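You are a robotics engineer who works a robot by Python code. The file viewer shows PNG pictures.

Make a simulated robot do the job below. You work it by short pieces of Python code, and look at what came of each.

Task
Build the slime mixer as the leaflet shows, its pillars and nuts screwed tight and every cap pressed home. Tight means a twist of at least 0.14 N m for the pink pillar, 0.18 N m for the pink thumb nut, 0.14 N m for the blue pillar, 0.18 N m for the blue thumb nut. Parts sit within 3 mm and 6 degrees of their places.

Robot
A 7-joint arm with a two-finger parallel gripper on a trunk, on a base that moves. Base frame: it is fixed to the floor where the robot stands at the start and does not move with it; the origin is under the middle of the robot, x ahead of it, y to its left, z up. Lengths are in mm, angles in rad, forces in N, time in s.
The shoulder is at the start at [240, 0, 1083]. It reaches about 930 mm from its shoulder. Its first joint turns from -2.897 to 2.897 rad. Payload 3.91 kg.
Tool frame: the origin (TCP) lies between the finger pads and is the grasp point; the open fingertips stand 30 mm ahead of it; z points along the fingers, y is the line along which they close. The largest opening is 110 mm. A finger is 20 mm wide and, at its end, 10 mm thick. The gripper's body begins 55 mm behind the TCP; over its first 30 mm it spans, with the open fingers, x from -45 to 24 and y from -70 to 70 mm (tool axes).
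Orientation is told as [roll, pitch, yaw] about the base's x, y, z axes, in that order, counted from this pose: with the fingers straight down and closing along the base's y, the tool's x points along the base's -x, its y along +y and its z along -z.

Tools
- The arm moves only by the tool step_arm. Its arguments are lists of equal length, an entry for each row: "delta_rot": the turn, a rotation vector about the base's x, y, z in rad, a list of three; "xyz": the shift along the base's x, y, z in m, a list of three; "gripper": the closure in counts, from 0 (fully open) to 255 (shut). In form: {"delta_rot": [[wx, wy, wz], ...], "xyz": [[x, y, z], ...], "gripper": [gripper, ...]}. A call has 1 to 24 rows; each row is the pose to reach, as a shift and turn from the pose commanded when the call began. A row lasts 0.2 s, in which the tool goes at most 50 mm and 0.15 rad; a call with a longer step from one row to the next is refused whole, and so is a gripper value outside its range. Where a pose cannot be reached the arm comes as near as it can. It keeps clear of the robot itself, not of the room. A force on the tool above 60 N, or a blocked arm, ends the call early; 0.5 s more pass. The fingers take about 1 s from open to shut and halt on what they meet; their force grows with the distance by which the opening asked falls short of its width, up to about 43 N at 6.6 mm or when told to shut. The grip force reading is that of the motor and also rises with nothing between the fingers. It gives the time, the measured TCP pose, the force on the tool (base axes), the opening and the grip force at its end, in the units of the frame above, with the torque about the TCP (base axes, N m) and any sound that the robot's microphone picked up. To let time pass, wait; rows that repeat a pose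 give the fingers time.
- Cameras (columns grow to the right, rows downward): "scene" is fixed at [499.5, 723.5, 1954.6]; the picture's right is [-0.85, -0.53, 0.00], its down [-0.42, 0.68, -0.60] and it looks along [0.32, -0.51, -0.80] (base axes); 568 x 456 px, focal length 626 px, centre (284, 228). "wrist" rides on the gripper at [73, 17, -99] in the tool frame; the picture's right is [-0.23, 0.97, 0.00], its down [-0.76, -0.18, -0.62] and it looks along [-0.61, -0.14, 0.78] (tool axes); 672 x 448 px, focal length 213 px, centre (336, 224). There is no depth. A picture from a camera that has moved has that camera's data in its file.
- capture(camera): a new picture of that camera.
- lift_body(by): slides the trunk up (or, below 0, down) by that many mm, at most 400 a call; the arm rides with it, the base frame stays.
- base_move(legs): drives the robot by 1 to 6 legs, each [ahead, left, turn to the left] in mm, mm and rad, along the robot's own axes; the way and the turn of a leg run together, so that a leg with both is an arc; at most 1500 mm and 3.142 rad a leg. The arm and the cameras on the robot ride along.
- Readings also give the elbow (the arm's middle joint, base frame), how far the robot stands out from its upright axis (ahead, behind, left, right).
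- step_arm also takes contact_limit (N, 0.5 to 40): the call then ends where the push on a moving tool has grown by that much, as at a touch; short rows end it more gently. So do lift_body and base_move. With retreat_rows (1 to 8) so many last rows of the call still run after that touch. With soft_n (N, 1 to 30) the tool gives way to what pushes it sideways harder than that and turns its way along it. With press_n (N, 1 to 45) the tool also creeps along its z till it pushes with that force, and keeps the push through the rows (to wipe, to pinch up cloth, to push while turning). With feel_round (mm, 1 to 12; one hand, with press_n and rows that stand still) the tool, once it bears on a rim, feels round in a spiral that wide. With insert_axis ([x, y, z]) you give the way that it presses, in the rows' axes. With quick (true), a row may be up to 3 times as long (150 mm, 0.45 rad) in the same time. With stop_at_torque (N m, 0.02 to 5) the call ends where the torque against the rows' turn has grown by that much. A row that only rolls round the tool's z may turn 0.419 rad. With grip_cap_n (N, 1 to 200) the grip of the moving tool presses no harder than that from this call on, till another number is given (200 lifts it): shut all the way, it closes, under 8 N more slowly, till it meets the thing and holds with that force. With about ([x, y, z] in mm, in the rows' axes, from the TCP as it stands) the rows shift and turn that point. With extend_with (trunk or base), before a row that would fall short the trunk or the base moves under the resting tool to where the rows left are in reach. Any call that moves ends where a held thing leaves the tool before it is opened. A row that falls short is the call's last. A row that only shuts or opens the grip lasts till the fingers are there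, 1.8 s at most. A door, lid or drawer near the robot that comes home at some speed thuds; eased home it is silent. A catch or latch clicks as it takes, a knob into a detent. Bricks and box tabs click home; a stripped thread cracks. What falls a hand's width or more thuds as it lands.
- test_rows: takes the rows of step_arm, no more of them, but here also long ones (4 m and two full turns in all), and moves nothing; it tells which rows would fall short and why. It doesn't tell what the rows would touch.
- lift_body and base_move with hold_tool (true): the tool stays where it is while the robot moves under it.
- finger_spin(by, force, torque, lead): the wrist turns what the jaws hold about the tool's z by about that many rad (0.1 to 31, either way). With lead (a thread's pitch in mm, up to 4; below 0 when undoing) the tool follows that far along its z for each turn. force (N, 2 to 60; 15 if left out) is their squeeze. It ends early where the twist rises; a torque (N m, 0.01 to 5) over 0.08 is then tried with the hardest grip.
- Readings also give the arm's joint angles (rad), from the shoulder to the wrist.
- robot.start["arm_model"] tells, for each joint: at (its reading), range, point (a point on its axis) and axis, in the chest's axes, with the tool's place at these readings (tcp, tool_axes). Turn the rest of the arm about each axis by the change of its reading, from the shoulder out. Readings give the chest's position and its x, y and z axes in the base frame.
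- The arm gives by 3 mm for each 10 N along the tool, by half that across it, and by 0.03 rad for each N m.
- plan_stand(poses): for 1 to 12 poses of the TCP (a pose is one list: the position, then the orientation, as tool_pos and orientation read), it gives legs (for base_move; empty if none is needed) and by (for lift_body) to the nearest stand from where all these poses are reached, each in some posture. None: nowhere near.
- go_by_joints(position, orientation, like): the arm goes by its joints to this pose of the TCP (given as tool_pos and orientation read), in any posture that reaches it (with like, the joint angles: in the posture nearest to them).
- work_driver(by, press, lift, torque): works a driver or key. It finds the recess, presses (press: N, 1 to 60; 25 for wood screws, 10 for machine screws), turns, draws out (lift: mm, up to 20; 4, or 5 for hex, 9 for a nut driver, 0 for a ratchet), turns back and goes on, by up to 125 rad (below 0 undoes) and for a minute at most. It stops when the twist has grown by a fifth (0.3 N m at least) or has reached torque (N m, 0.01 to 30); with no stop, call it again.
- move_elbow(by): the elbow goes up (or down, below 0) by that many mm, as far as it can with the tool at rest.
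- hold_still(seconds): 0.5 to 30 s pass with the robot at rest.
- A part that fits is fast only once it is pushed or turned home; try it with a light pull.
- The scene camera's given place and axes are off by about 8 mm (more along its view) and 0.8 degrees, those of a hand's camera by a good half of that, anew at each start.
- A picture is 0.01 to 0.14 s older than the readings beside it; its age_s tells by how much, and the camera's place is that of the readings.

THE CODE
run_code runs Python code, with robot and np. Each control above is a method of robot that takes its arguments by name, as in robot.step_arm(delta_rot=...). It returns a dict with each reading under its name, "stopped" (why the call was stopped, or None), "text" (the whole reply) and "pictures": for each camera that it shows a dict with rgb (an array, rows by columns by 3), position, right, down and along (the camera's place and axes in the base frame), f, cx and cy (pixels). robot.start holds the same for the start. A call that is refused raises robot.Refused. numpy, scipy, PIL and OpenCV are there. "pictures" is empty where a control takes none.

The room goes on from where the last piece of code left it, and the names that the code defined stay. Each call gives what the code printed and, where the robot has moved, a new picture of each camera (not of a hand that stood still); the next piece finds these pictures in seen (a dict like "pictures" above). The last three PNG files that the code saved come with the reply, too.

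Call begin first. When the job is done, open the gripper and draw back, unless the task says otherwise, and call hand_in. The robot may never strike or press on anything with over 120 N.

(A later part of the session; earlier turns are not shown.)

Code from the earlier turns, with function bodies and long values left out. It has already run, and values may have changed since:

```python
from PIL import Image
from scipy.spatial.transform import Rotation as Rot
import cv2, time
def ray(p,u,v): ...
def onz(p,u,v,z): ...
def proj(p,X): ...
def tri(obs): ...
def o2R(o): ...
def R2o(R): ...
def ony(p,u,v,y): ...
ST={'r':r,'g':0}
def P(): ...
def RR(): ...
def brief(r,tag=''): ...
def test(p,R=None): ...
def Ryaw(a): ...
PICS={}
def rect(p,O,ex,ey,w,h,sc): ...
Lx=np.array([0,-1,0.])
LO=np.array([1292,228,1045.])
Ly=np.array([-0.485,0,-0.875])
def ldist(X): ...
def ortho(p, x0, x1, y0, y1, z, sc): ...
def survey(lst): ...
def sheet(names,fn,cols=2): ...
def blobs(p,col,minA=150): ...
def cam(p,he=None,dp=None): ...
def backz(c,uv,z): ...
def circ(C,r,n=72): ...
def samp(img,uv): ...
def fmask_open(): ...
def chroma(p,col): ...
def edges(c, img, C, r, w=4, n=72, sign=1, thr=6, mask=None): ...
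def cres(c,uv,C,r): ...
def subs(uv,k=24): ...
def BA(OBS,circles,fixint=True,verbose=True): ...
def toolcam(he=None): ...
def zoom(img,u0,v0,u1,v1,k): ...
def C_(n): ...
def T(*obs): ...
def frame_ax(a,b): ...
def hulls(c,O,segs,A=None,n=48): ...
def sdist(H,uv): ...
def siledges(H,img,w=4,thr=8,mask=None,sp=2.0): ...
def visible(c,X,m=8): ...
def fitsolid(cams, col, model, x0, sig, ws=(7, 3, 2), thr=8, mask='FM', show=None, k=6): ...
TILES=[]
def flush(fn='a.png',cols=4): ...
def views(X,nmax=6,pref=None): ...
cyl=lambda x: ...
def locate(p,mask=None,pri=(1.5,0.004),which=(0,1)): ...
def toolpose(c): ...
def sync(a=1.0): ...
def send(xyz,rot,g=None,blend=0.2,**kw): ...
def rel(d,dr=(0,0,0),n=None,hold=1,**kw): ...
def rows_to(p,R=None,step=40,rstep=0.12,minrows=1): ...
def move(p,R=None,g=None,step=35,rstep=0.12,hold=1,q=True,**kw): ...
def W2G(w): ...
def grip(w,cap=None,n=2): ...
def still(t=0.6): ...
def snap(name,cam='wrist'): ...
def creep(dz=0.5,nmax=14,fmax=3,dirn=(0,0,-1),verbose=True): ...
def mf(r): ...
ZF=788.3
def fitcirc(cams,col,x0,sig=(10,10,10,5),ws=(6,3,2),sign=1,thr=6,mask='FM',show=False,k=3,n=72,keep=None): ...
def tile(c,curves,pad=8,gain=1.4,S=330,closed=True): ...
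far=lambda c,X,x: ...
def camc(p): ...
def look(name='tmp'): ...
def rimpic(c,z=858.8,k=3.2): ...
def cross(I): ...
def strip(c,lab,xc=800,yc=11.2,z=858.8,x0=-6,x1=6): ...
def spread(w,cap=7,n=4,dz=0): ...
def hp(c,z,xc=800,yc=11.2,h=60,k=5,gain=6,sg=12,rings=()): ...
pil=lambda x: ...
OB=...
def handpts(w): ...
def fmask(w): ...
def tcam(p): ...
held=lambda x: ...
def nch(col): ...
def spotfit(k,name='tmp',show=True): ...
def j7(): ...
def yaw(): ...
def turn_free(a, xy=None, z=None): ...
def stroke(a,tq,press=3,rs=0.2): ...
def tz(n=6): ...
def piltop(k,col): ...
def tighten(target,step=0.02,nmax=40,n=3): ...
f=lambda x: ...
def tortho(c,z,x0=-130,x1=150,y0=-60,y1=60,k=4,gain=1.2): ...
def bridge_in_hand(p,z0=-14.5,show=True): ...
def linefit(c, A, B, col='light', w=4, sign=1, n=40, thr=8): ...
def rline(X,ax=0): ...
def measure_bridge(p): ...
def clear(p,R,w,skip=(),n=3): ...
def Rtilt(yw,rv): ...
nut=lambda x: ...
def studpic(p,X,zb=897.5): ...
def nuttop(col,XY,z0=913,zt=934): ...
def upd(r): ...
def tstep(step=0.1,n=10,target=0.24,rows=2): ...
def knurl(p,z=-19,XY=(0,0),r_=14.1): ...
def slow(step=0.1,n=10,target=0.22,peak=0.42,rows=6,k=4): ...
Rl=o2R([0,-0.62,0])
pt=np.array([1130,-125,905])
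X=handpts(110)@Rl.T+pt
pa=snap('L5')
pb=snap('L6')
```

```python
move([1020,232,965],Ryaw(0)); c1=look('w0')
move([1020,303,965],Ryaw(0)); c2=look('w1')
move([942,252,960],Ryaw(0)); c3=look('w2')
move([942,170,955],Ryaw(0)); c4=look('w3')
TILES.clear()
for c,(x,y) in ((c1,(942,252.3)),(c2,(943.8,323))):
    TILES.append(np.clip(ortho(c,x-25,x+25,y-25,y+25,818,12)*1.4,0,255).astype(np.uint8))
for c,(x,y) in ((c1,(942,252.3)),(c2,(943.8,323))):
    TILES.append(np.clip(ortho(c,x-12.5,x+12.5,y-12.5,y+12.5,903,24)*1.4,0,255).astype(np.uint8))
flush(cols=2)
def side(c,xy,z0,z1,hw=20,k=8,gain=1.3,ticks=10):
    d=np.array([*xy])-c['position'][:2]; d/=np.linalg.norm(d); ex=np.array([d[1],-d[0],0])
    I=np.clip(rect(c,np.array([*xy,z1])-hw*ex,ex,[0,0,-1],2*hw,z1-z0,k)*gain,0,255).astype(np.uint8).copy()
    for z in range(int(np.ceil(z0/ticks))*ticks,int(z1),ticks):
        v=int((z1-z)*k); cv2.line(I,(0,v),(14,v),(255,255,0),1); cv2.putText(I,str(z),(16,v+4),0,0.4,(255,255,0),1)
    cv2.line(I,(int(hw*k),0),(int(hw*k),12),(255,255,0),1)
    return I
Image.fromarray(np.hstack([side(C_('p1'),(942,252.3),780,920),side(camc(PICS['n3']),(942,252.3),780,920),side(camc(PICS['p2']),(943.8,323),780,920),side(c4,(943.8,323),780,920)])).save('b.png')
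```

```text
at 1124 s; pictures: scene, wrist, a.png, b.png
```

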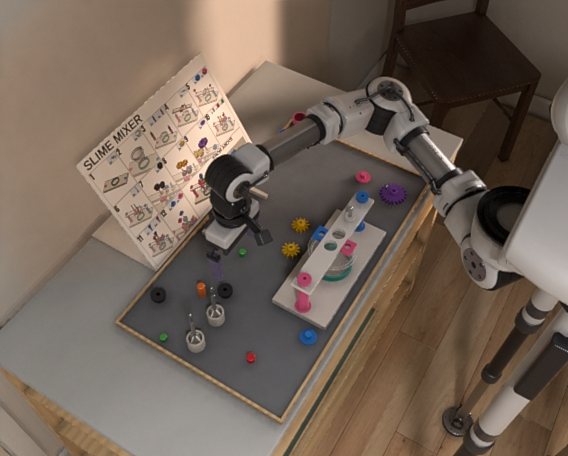

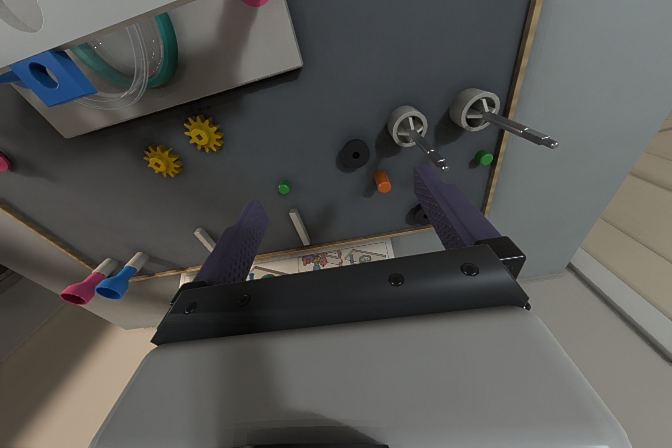

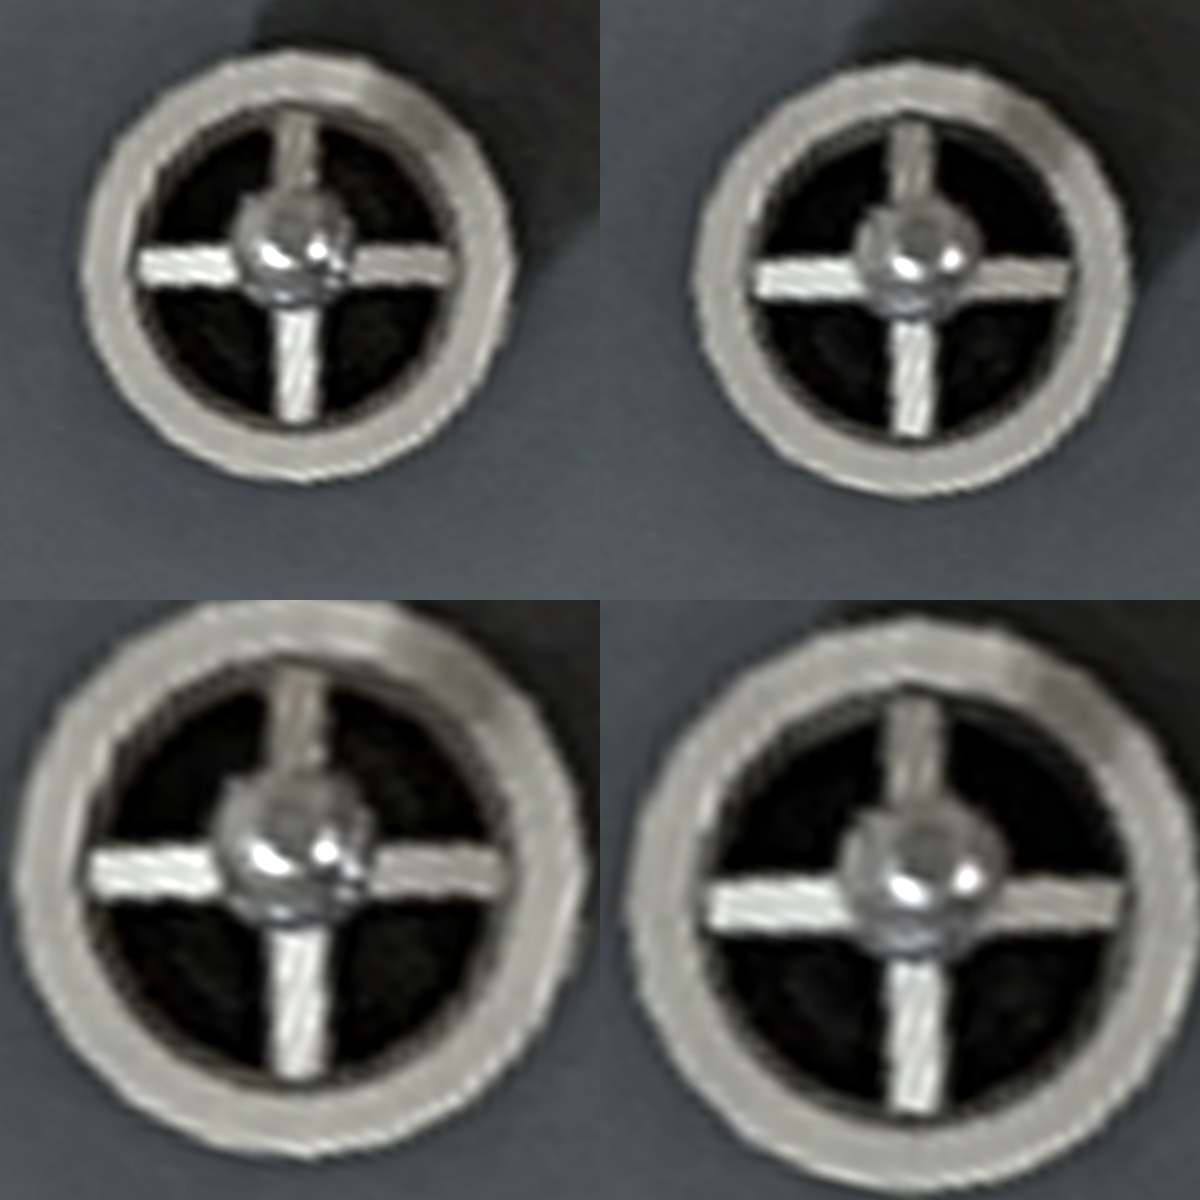

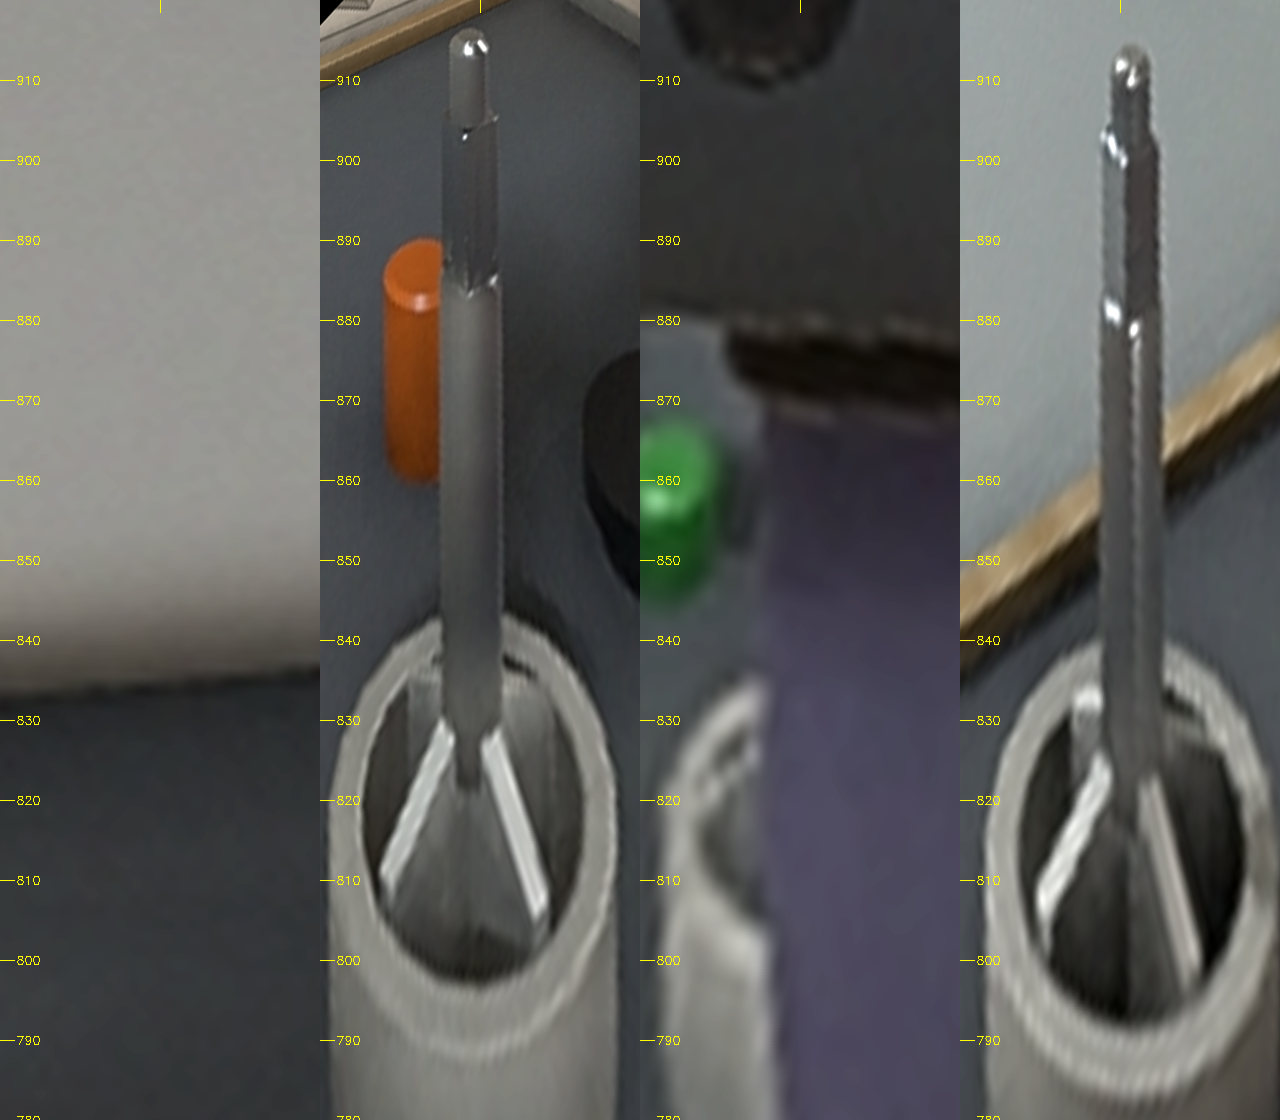

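```python
cupm=lambda x:(np.array([x[0],x[1],0]),[(ZF,x[3],x[2],x[3])])
cs=[c1,c3,c4,camc(PICS['n3']),C_('hi0'),C_('s2'),C_('e0')]
cup,e,ne=fitsolid(cs,'light',cupm,[943,252.4,818,18],[3,3,4,1],show=True,k=4,thr=12); print(cup,e,ne)
grip(24); move([943,252.4,960],Ryaw(0)); print(clear([943,252.4,915],Ryaw(0),24,skip=['wh1']))
move([943,252.4,950],hold=2); c=look('w4')
x,e,ne=fitsolid([c],'light',cupm,cup,[3,3,.01,.01],show=True,thr=12,mask=fmask(24)); print(x,e,ne)
flush(cols=3)
Image.fromarray(side(c,x[:2],780,920)).save('b.png')
```

```text
[944.25 251.6  817.03  18.18] 0.3747576973566993 [70, 52, 52, 90, 28, 54, 39]
[(37.6, 'wh2'), (55.0, 'wh1cup'), (62.9, 'wh2cup')]
[943.95 251.95 817.03  18.18] 0.10413181051734455 [54]
at 1127 s; pictures: scene, wrist, a.png, b.png
```

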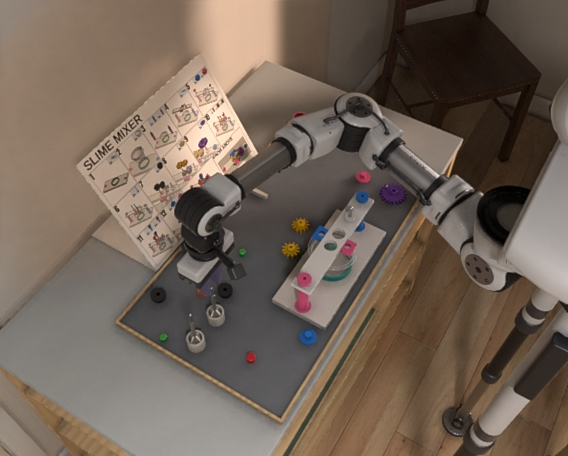

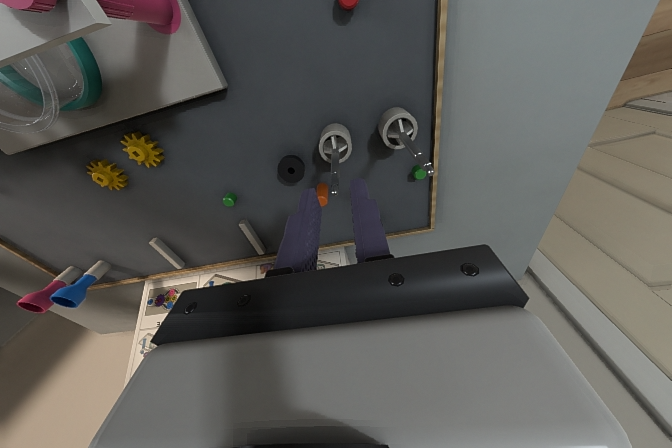

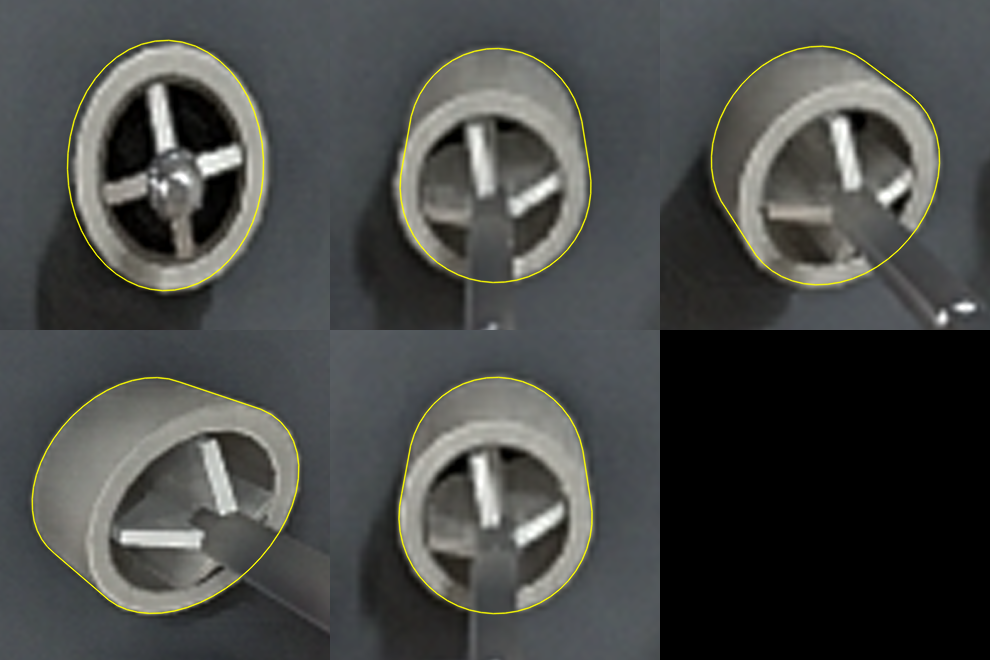

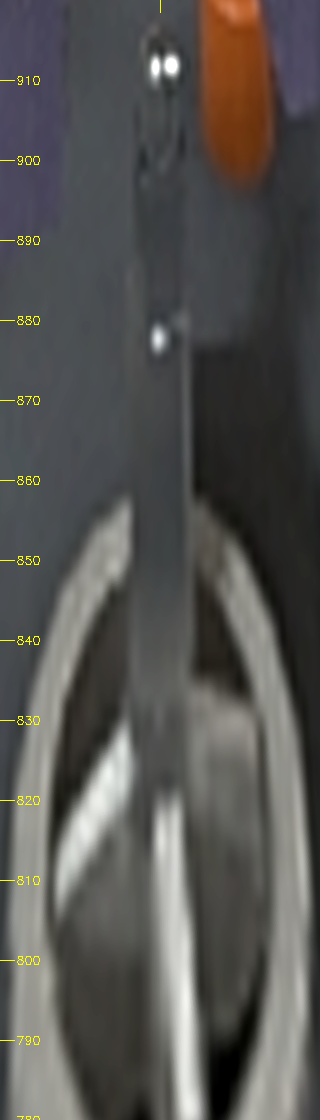

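```python
move([943.9,252,915.5],step=8,hold=2); c=look('w5')
x,e,ne=fitsolid([c],'light',cupm,x,[3,3,.01,.01],thr=12,mask=fmask(24)); print(x,e,ne,ST['cp'])
move([x[0],x[1],915.5],hold=2); c=look('w6'); x,e,ne=fitsolid([c],'light',cupm,x,[3,3,.01,.01],thr=12,mask=fmask(24)); print(x,e,ne,ST['cp'],R2o(toolpose(cam(PICS['w6']))[1])*1000)
r=grip(0,cap=200,n=2); brief(r); snap('w7')
r=rel([0,0,6],n=3,hold=3); brief(r); r=rel([0,0,34],n=8,hold=3); brief(r); r=rel([0,0,60],hold=2); p=snap('w8')
Image.fromarray(np.hstack([np.clip(zoom(PICS[n]['rgb'],305,120,365,230,8)*1.6,0,255).astype(np.uint8) for n in ('w6','w7','w8')])).save('a.png')
```

```text
[944.13 252.56 817.03  18.18] 0.08945719575541489 [61] [943.96 251.86 915.7 ]
[943.7  252.33 817.03  18.18] 0.1129801279356002 [61] [944.26 252.23 915.4 ] [-0.04 -1.13  1.76]
 t 1130.1 p [945.4, 252.0, 916.1] o [0.002, -0.001, 0.0] F [0.2, -0.5, 1.5] T [-0.02, -0.01, 0.02] w 4.2 ff 42.9 stop None
    mean force: [0.09, 0.02, 0.62] | joints allow a turn about the tool's z of: [4.887, -1.222]
 t 1131.4 p [945.2, 251.1, 920.2] o [0.002, 0.0, 0.0] F [-0.4, -0.8, 0.1] T [0.0, -0.02, -0.02] w 4.2 ff 43.1 stop None
    mean force: [0.1, -0.06, -0.24] | joints allow a turn about the tool's z of: [4.887, -1.222]
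 t 1133.7 p [944.1, 252.2, 956.1] o [0.002, 0.0, 0.0] F [0.0, 0.1, -1.4] T [0.01, -0.02, -0.02] w 4.2 ff 43.4 stop None
    mean force: [-0.36, -0.09, -0.08] | joints allow a turn about the tool's z of: [4.887, -1.222]
at 1135 s; pictures: scene, wrist, a.png
```

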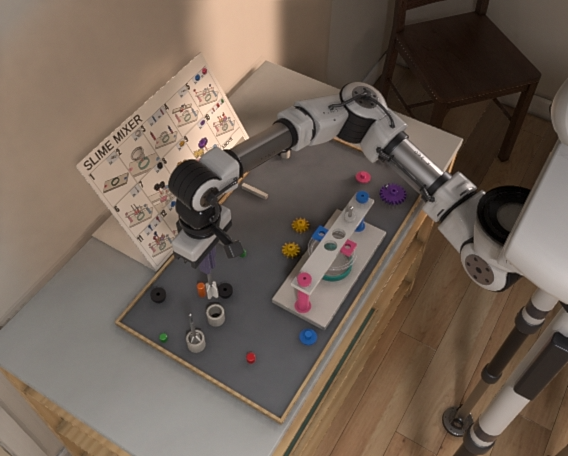

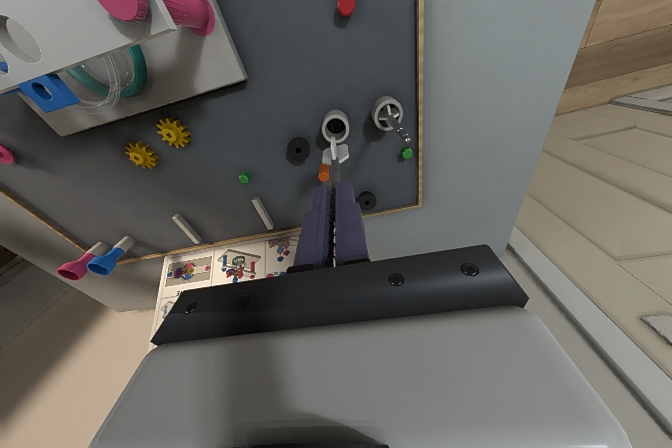

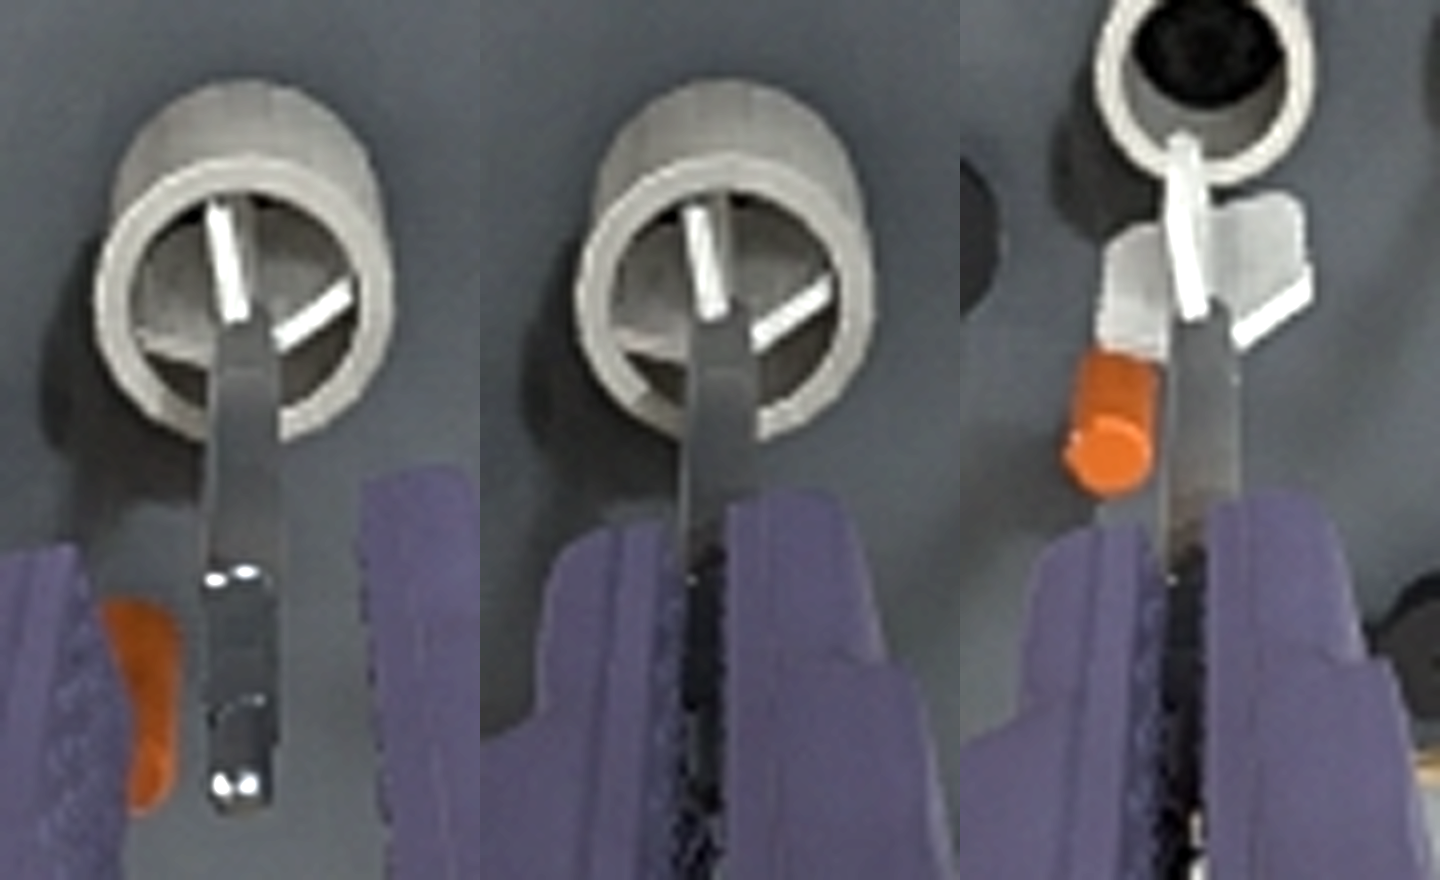

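```python
OB.pop('wh1')
rel([0,0,45]); move([800.4,28.8,1061],Ryaw(0),step=25); move([800.4,28.8,1034],step=10,hold=3)
HA=np.array([799.9,28.9,897.5,14.25]);HB=np.array([799.9,-7.2,897.5,14.25])
def holes(c,show=True,col='dark'):
    out=[]
    for H in (HA,HB):
        x,e,ne=fitcirc([c],col,H,sig=(3,3,.02,.02),ws=(3,2),thr=8,mask=fmask(ST['r']['grip_width']),show=show); out.append((x[:2],e,ne))
    return out
c=look('w9'); print(holes(c),ST['cp'])
def blades(P0,a=0):
    out=[]
    for k in range(4):
        d=np.array([np.cos(a+k*np.pi/2),np.sin(a+k*np.pi/2),0]); out.append(np.array([P0+[0,0,0],P0+11*d,P0+13*d+[0,0,2],P0+13*d+[0,0,28],P0+4*d+[0,0,42]]))
    return out
tile(c,blades(ST['cp']+[-0.5,0.1,-127])+[circ(HA[:3],14.25)],closed=False)
print(rline(linefit(c,[778,40,897.5],[778,110,897.5],w=3),1),rline(linefit(c,[822,50,897.5],[822,110,897.5],w=3),1))
flush(cols=3)
```

```text
[(array([799.48,  29.64]), 0.1, [45]), (array([799.6 ,  -6.22]), 0.09, [48])] [ 800.54   28.84 1034.12]
[775.5327, 0.0015] [819.29, 0.0444]
at 1139 s; pictures: scene, wrist, a.png
```

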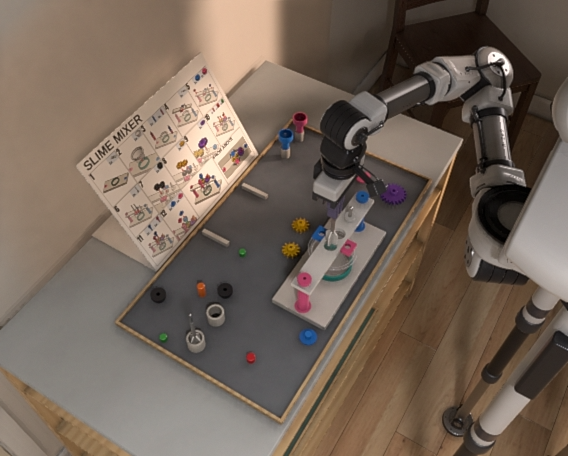

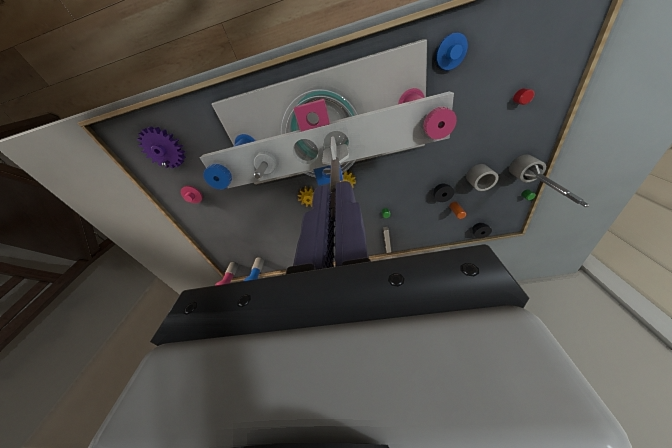

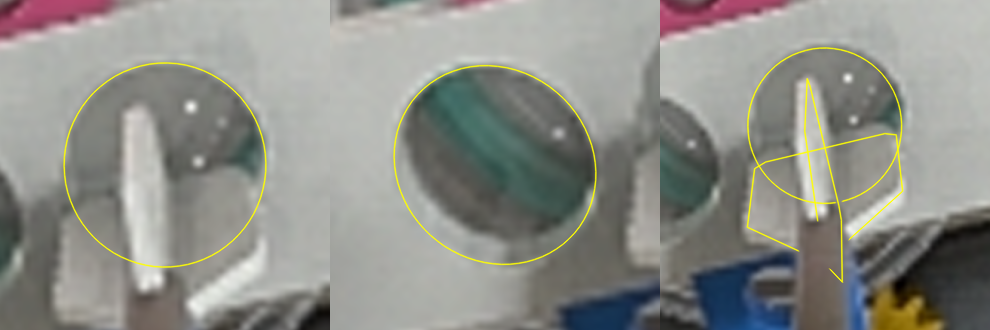

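```python
rel([800.0-ST['cp'][0],29.6-ST['cp'][1],-7],hold=2,blend=0)
o=creep(1.5,6,1.2)
if np.linalg.norm(o[-1][1])<1.2:
    r=rel([0,0,-45],n=15,hold=2,contact_limit=2,blend=0); brief(r)
snap('w10')
```

```text
cp [ 800.     29.6  1025.62] rd [800.1, 28.9, 1025.5] F [-0.04  0.02 -0.2 ] T [0.02, 0.02, 0.01]
  cp [ 800.     29.6  1024.12] rd [799.7, 29.5, 1024.4] F [-0.16 -0.29 -0.24] T [0.01, 0.02, 0.01]
  cp [ 800.     29.6  1022.62] rd [799.7, 28.2, 1023.4] F [-0.01  0.08 -0.09] T [0.03, -0.01, -0.01]
  cp [ 800.     29.6  1021.12] rd [799.6, 29.0, 1020.7] F [ 0.21  0.28 -0.37] T [-0.02, 0.04, -0.02]
  cp [ 800.     29.6  1019.62] rd [799.2, 29.8, 1019.9] F [-0.12  0.27 -0.32] T [-0.05, 0.0, 0.01]
  cp [ 800.     29.6  1018.12] rd [799.2, 28.4, 1018.4] F [-0.15 -0.14 -0.33] T [0.02, -0.01, 0.0]
 t 1149.0 p [801.5, 28.8, 972.6] o [0.002, 0.0, 0.0] F [-0.3, 0.0, -0.5] T [0.03, 0.01, 0.01] w 4.2 ff 43.2 stop None
    mean force: [-0.03, 0.37, 0.23] | joints allow a turn about the tool's z of: [2.094, -1.222]
at 1149 s; pictures: scene, wrist
```

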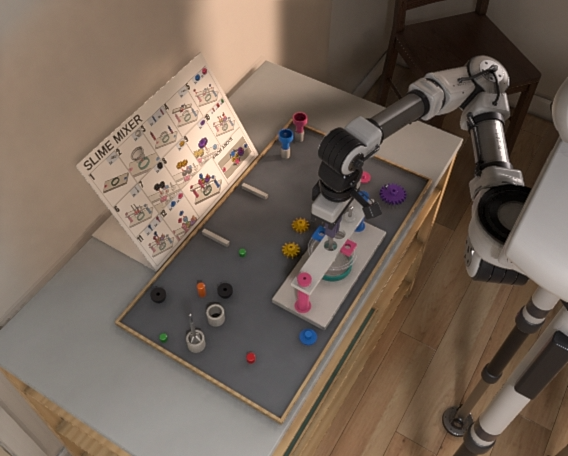

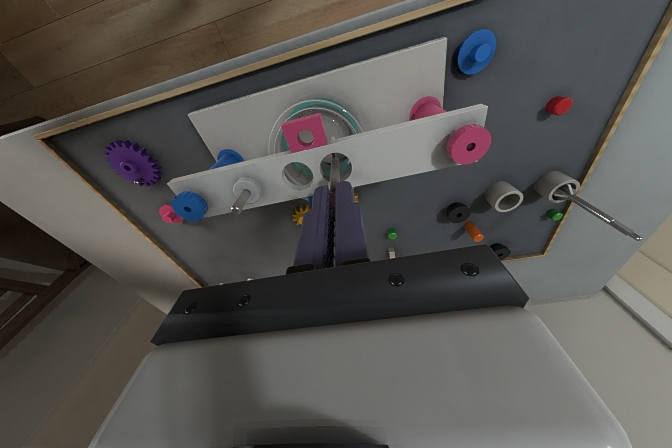

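```python
c=camc(PICS['w10']); print(holes(c,False),ST['cp'])
r=rel([0,0,939-ST['cp'][2]],n=12,hold=2,contact_limit=2,blend=0); brief(r)
if not r['stopped']: o=creep(0.7,14,1.0)
c=look('w11'); print(holes(c),ST['cp']); flush(cols=2)
```

```text
[(array([799.42,  30.07]), 0.09, [60]), (array([799.29,  -5.97]), 0.11, [65])] [800.    29.6  973.12]
 t 1152.0 p [800.1, 28.9, 938.9] o [0.002, 0.0, 0.0] F [-0.1, -0.7, -0.3] T [-0.03, -0.01, -0.04] w 4.2 ff 42.6 stop None
    mean force: [-0.36, -0.28, -0.18] | joints allow a turn about the tool's z of: [3.142, -1.222]
  cp [800.   29.6 938.3] rd [800.4, 29.4, 938.7] F [ 0.23 -0.22 -0.16] T [0.0, 0.0, -0.01]
  cp [800.   29.6 937.6] rd [800.5, 29.4, 938.8] F [-0.1   0.09 -0.24] T [0.0, 0.0, -0.01]
  cp [800.   29.6 936.9] rd [799.9, 28.2, 936.8] F [ 0.02  0.16 -0.03] T [-0.04, 0.01, -0.01]
  cp [800.   29.6 936.2] rd [799.9, 28.4, 936.1] F [-0.32  0.08 -0.2 ] T [-0.02, -0.04, 0.03]
  cp [800.   29.6 935.5] rd [799.9, 28.4, 936.1] F [-0.08  0.46  0.44] T [-0.02, -0.02, 0.0]
  cp [800.   29.6 934.8] rd [800.2, 28.8, 935.8] F [ 0.23 -0.11  0.07] T [0.04, -0.03, -0.02]
  cp [800.   29.6 934.1] rd [800.1, 28.8, 935.6] F [-0.04  0.37  2.41] T [-0.03, 0.0, -0.04]
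[(array([798.96,  30.38]), 0.07, [33]), (array([798.82,  -5.29]), 0.09, [46])] [800.   29.6 934.1]
at 1158 s; pictures: scene, wrist, a.png
```

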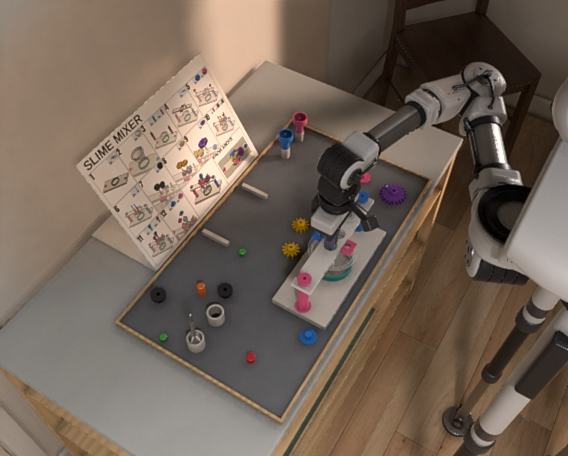

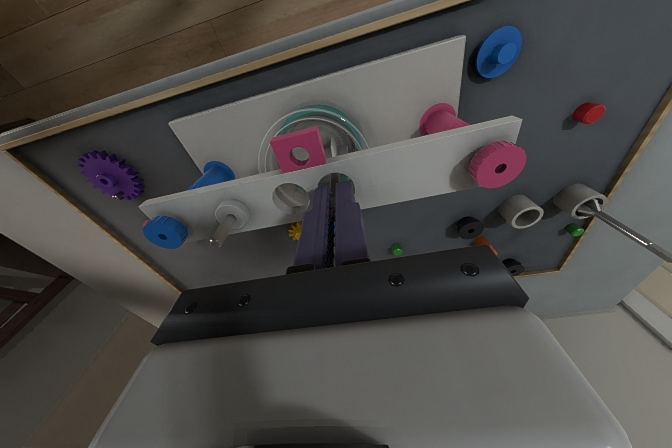

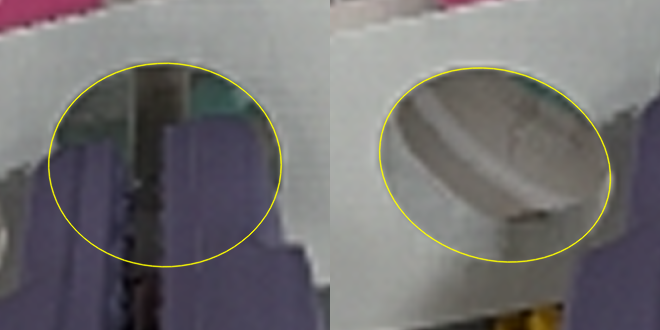

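```python
r=rel([0,0.4,0.9],hold=3,blend=0); brief(r)
r=grip(16,n=2); brief(r); still(1); c=look('w12')
rel([0,0,45],n=5); grip(40); move([800,29.4,985],Ryaw(0)); c2=look('w13')
move([800,29.4,985],Ryaw(-np.pi/2),rstep=0.2); c3=look('w14')
Image.fromarray(np.hstack([side(k,(799.7,29.4),880,940,k=12) for k in (c,c2,c3)])).save('a.png')
```

```text
t 1159.2 p [800.1, 28.8, 935.8] o [0.002, -0.001, 0.0] F [-0.3, -0.5, 0.5] T [0.01, -0.04, -0.02] w 4.2 ff 43.0 stop None
    mean force: [0.25, -0.19, 0.68] | joints allow a turn about the tool's z of: [3.316, -1.222]
 t 1160.2 p [800.1, 28.8, 935.8] o [0.002, -0.001, 0.0] F [-0.8, 0.2, 0.9] T [0.01, 0.03, -0.03] w 16.4 ff 0.1 stop None
    mean force: [0.13, -0.28, 0.41] | joints allow a turn about the tool's z of: [3.316, -1.222]
at 1166 s; pictures: scene, wrist, a.png
```

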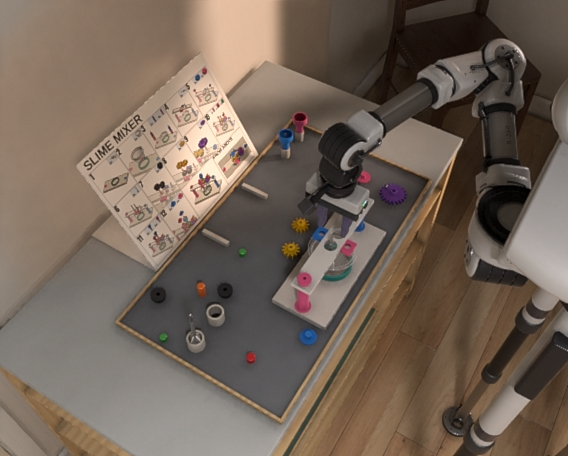

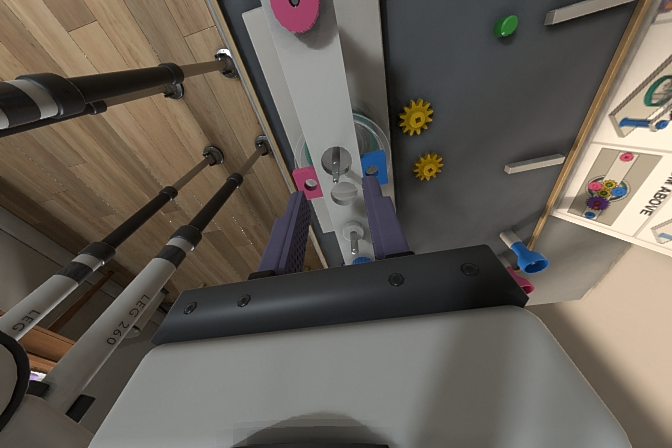

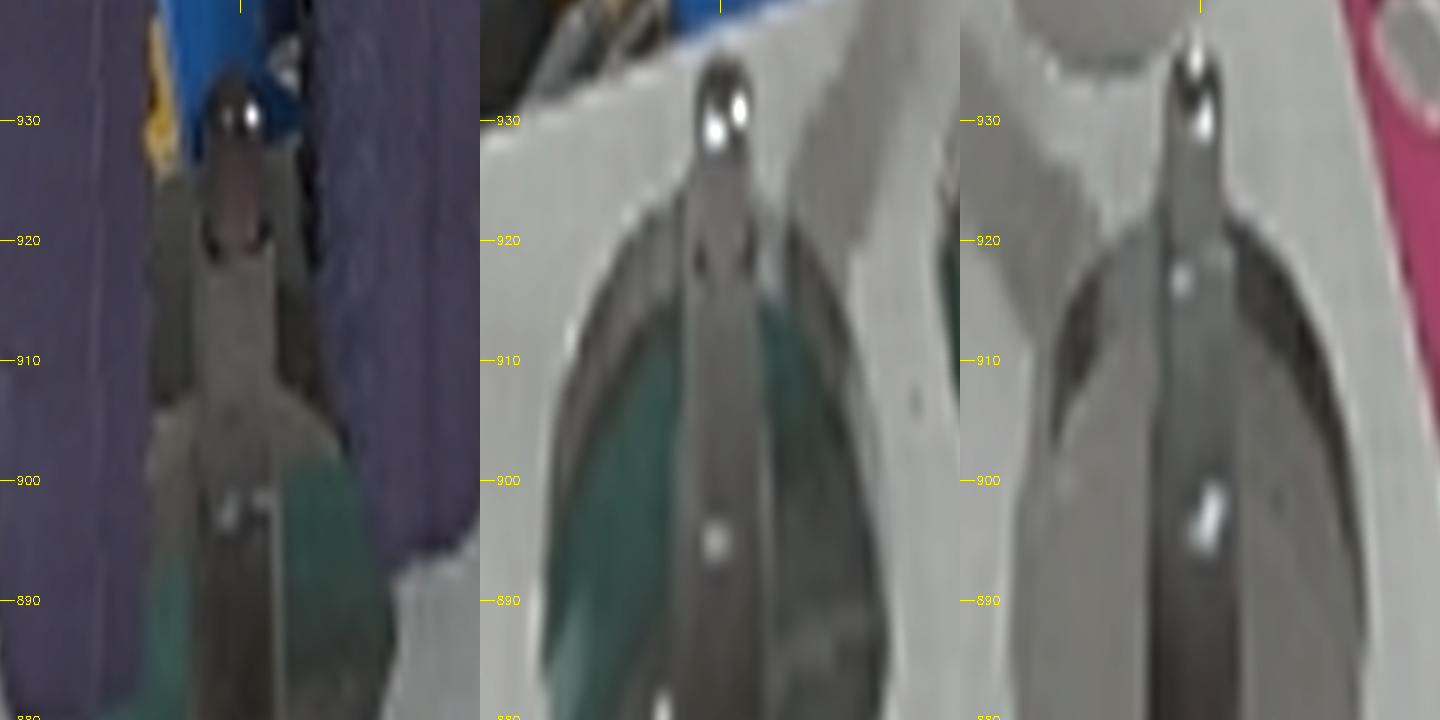

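```python
OB['whA']=(799.8,29.3,4,934)
move([900,0,1000],Ryaw(0)); move([985,-30,900],Ryaw(0),q=False) if clear([985,-30,900],Ryaw(0),40)[0][0]>15 else print('skip')
c=look('g0'); 
X1=onz(c,0,0,800)
TILES.clear()
for z in (797,806): TILES.append(np.clip(ortho(c,865,965,-85,55,z,7)*1.5,0,255).astype(np.uint8))
flush(cols=1)
```

```text
t 1170.8 p [984.8, -30.6, 901.4] o [-0.001, 0.002, -0.001] F [-0.3, 1.0, -0.5] T [0.02, 0.03, -0.01] w 40.4 ff 0.0 stop None
    joints allow a turn about the tool's z of: [5.411, -0.698]
at 1171 s; pictures: scene, wrist, a.png
```

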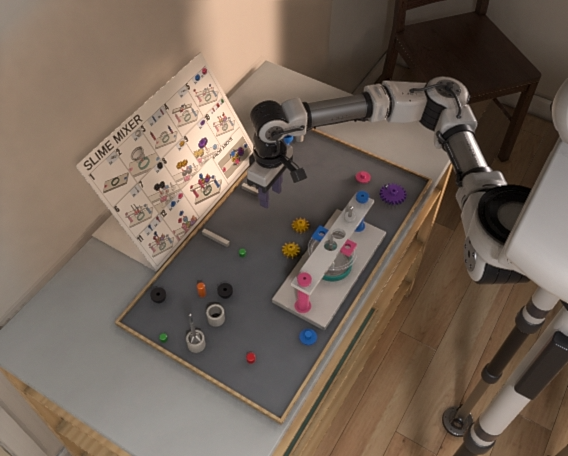

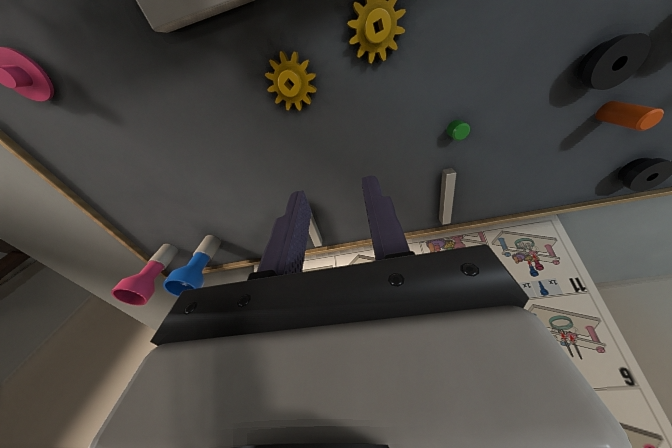

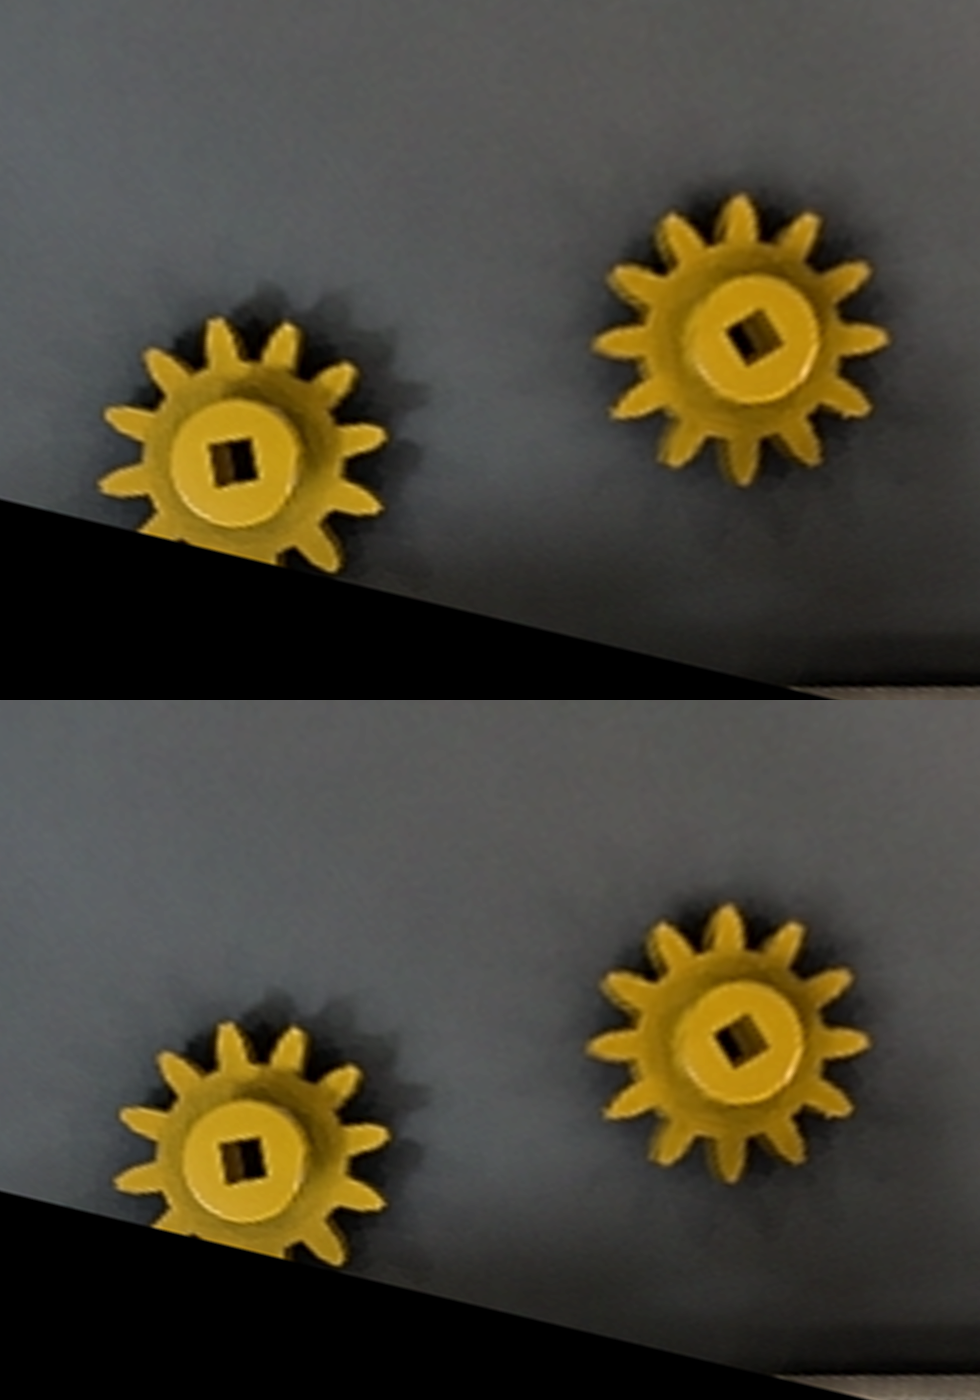

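```python
move([985,0,1000],Ryaw(0)); grip(24); move([945.3,323,990],Ryaw(0)); move([945.3,323,950],hold=2); c=look('w4')
x,e,ne=fitsolid([c],'light',cupm,[945,323,817.03,18.18],[3,3,.01,.01],show=True,thr=12,mask=fmask(24)); print(x,e,ne)
move([x[0],x[1],915.5],step=8,hold=2); c=look('w5')
x,e,ne=fitsolid([c],'light',cupm,x,[3,3,.01,.01],thr=12,mask=fmask(24)); print(x,e,ne,ST['cp'])
move([x[0],x[1],915.5],hold=2); c=look('w6'); x,e,ne=fitsolid([c],'light',cupm,x,[3,3,.01,.01],thr=12,mask=fmask(24)); print(x,e,ne,ST['cp'],R2o(toolpose(cam(PICS['w6']))[1])*1000)
woff=x[:2]-ST['cp'][:2]
r=grip(0,cap=200,n=2); brief(r); snap('w7')
r=rel([0,0,6],n=3,hold=3); brief(r); r=rel([0,0,34],n=8,hold=3); brief(r); r=rel([0,0,105],hold=2); p=snap('w15')
Image.fromarray(np.hstack([np.clip(zoom(PICS[n]['rgb'],305,120,365,230,8)*1.6,0,255).astype(np.uint8) for n in ('w7','w15','w8')])).save('a.png'); TILES.clear()
```

```text
[943.41 321.6  817.03  18.18] 0.0844471576310184 [55]
[943.33 321.51 817.03  18.18] 0.11043554994876104 [61] [943.47 321.74 915.56]
[944.09 321.71 817.03  18.18] 0.09211500757515978 [61] [943.28 321.45 915.66] [-2.63  2.86  1.21]
 t 1179.9 p [943.1, 321.2, 916.5] o [-0.001, 0.002, -0.001] F [0.0, 0.7, 0.8] T [-0.03, 0.01, 0.01] w 4.2 ff 43.0 stop None
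    mean force: [-0.14, 0.12, 0.27] | joints allow a turn about the tool's z of: [4.887, -1.222]
 t 1181.2 p [944.8, 322.0, 920.2] o [-0.001, 0.002, -0.001] F [-0.3, -0.6, -0.5] T [0.03, -0.03, 0.01] w 4.2 ff 42.9 stop None
    mean force: [0.14, -0.11, -0.26] | joints allow a turn about the tool's z of: [4.887, -1.222]
 t 1183.5 p [943.7, 322.3, 955.3] o [-0.001, 0.002, -0.001] F [-0.2, 0.3, -0.2] T [0.04, 0.0, 0.02] w 4.2 ff 43.2 stop None
    mean force: [0.35, -0.14, -0.28] | joints allow a turn about the tool's z of: [4.887, -1.222]
at 1185 s; pictures: scene, wrist, a.png
```

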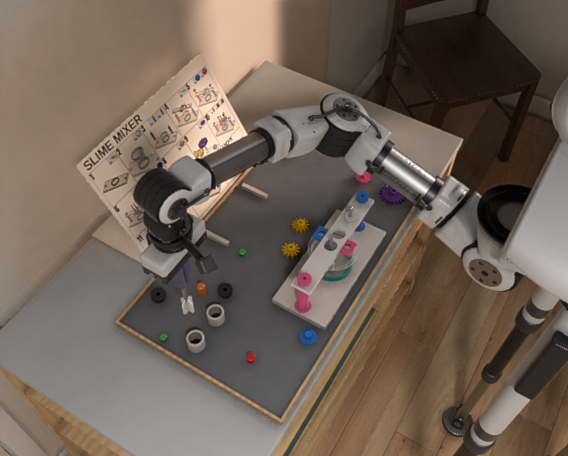

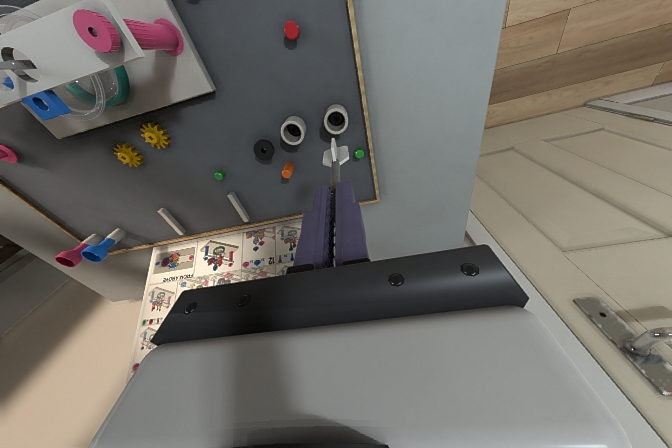

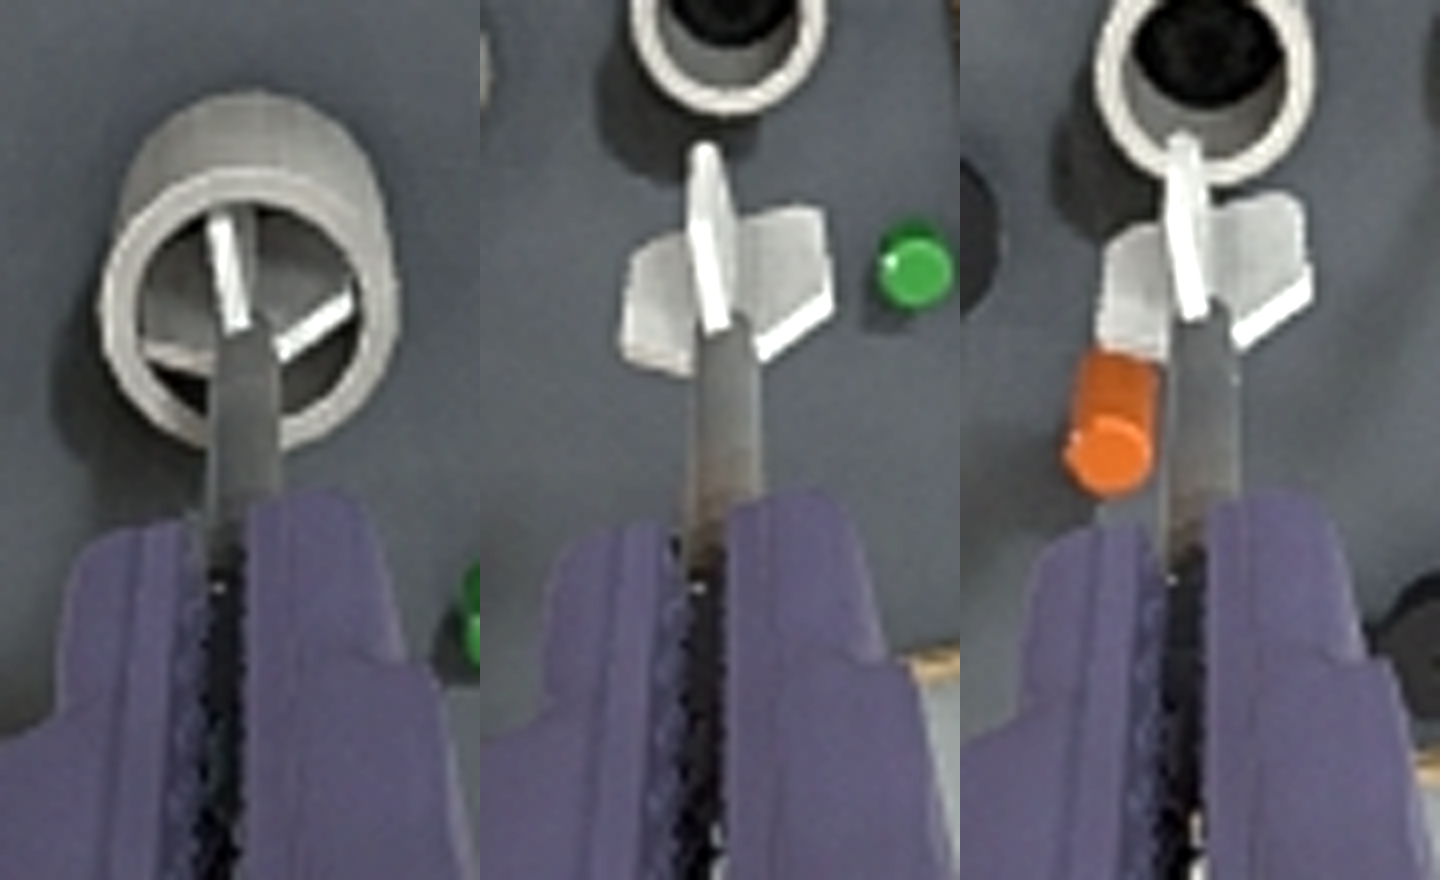

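```python
OB.pop('wh2'); print(woff)
Rw=Ryaw(np.radians(15)); wo=Rot.from_rotvec([0,0,np.radians(15)]).as_matrix()[:2,:2]@woff
move([880,-7,1070],Rw,step=30); move([799.6-wo[0],-6.6-wo[1],1070],Rw,step=20); move([799.6-wo[0],-6.6-wo[1],1034],Rw,step=10,hold=3)
c=look('w16'); hh=holes(c); print(hh,ST['cp'])
tile(c,blades(ST['cp']+[*wo,-127],np.radians(15))+[circ(HB[:3],14.25)],closed=False); flush(cols=3)
```

```text
[0.8  0.27]
[(array([799.8 ,  28.83]), 0.11, [68]), (array([799.73,  -7.18]), 0.12, [52])] [ 798.93   -7.15 1034.  ]
at 1190 s; pictures: scene, wrist, a.png
```

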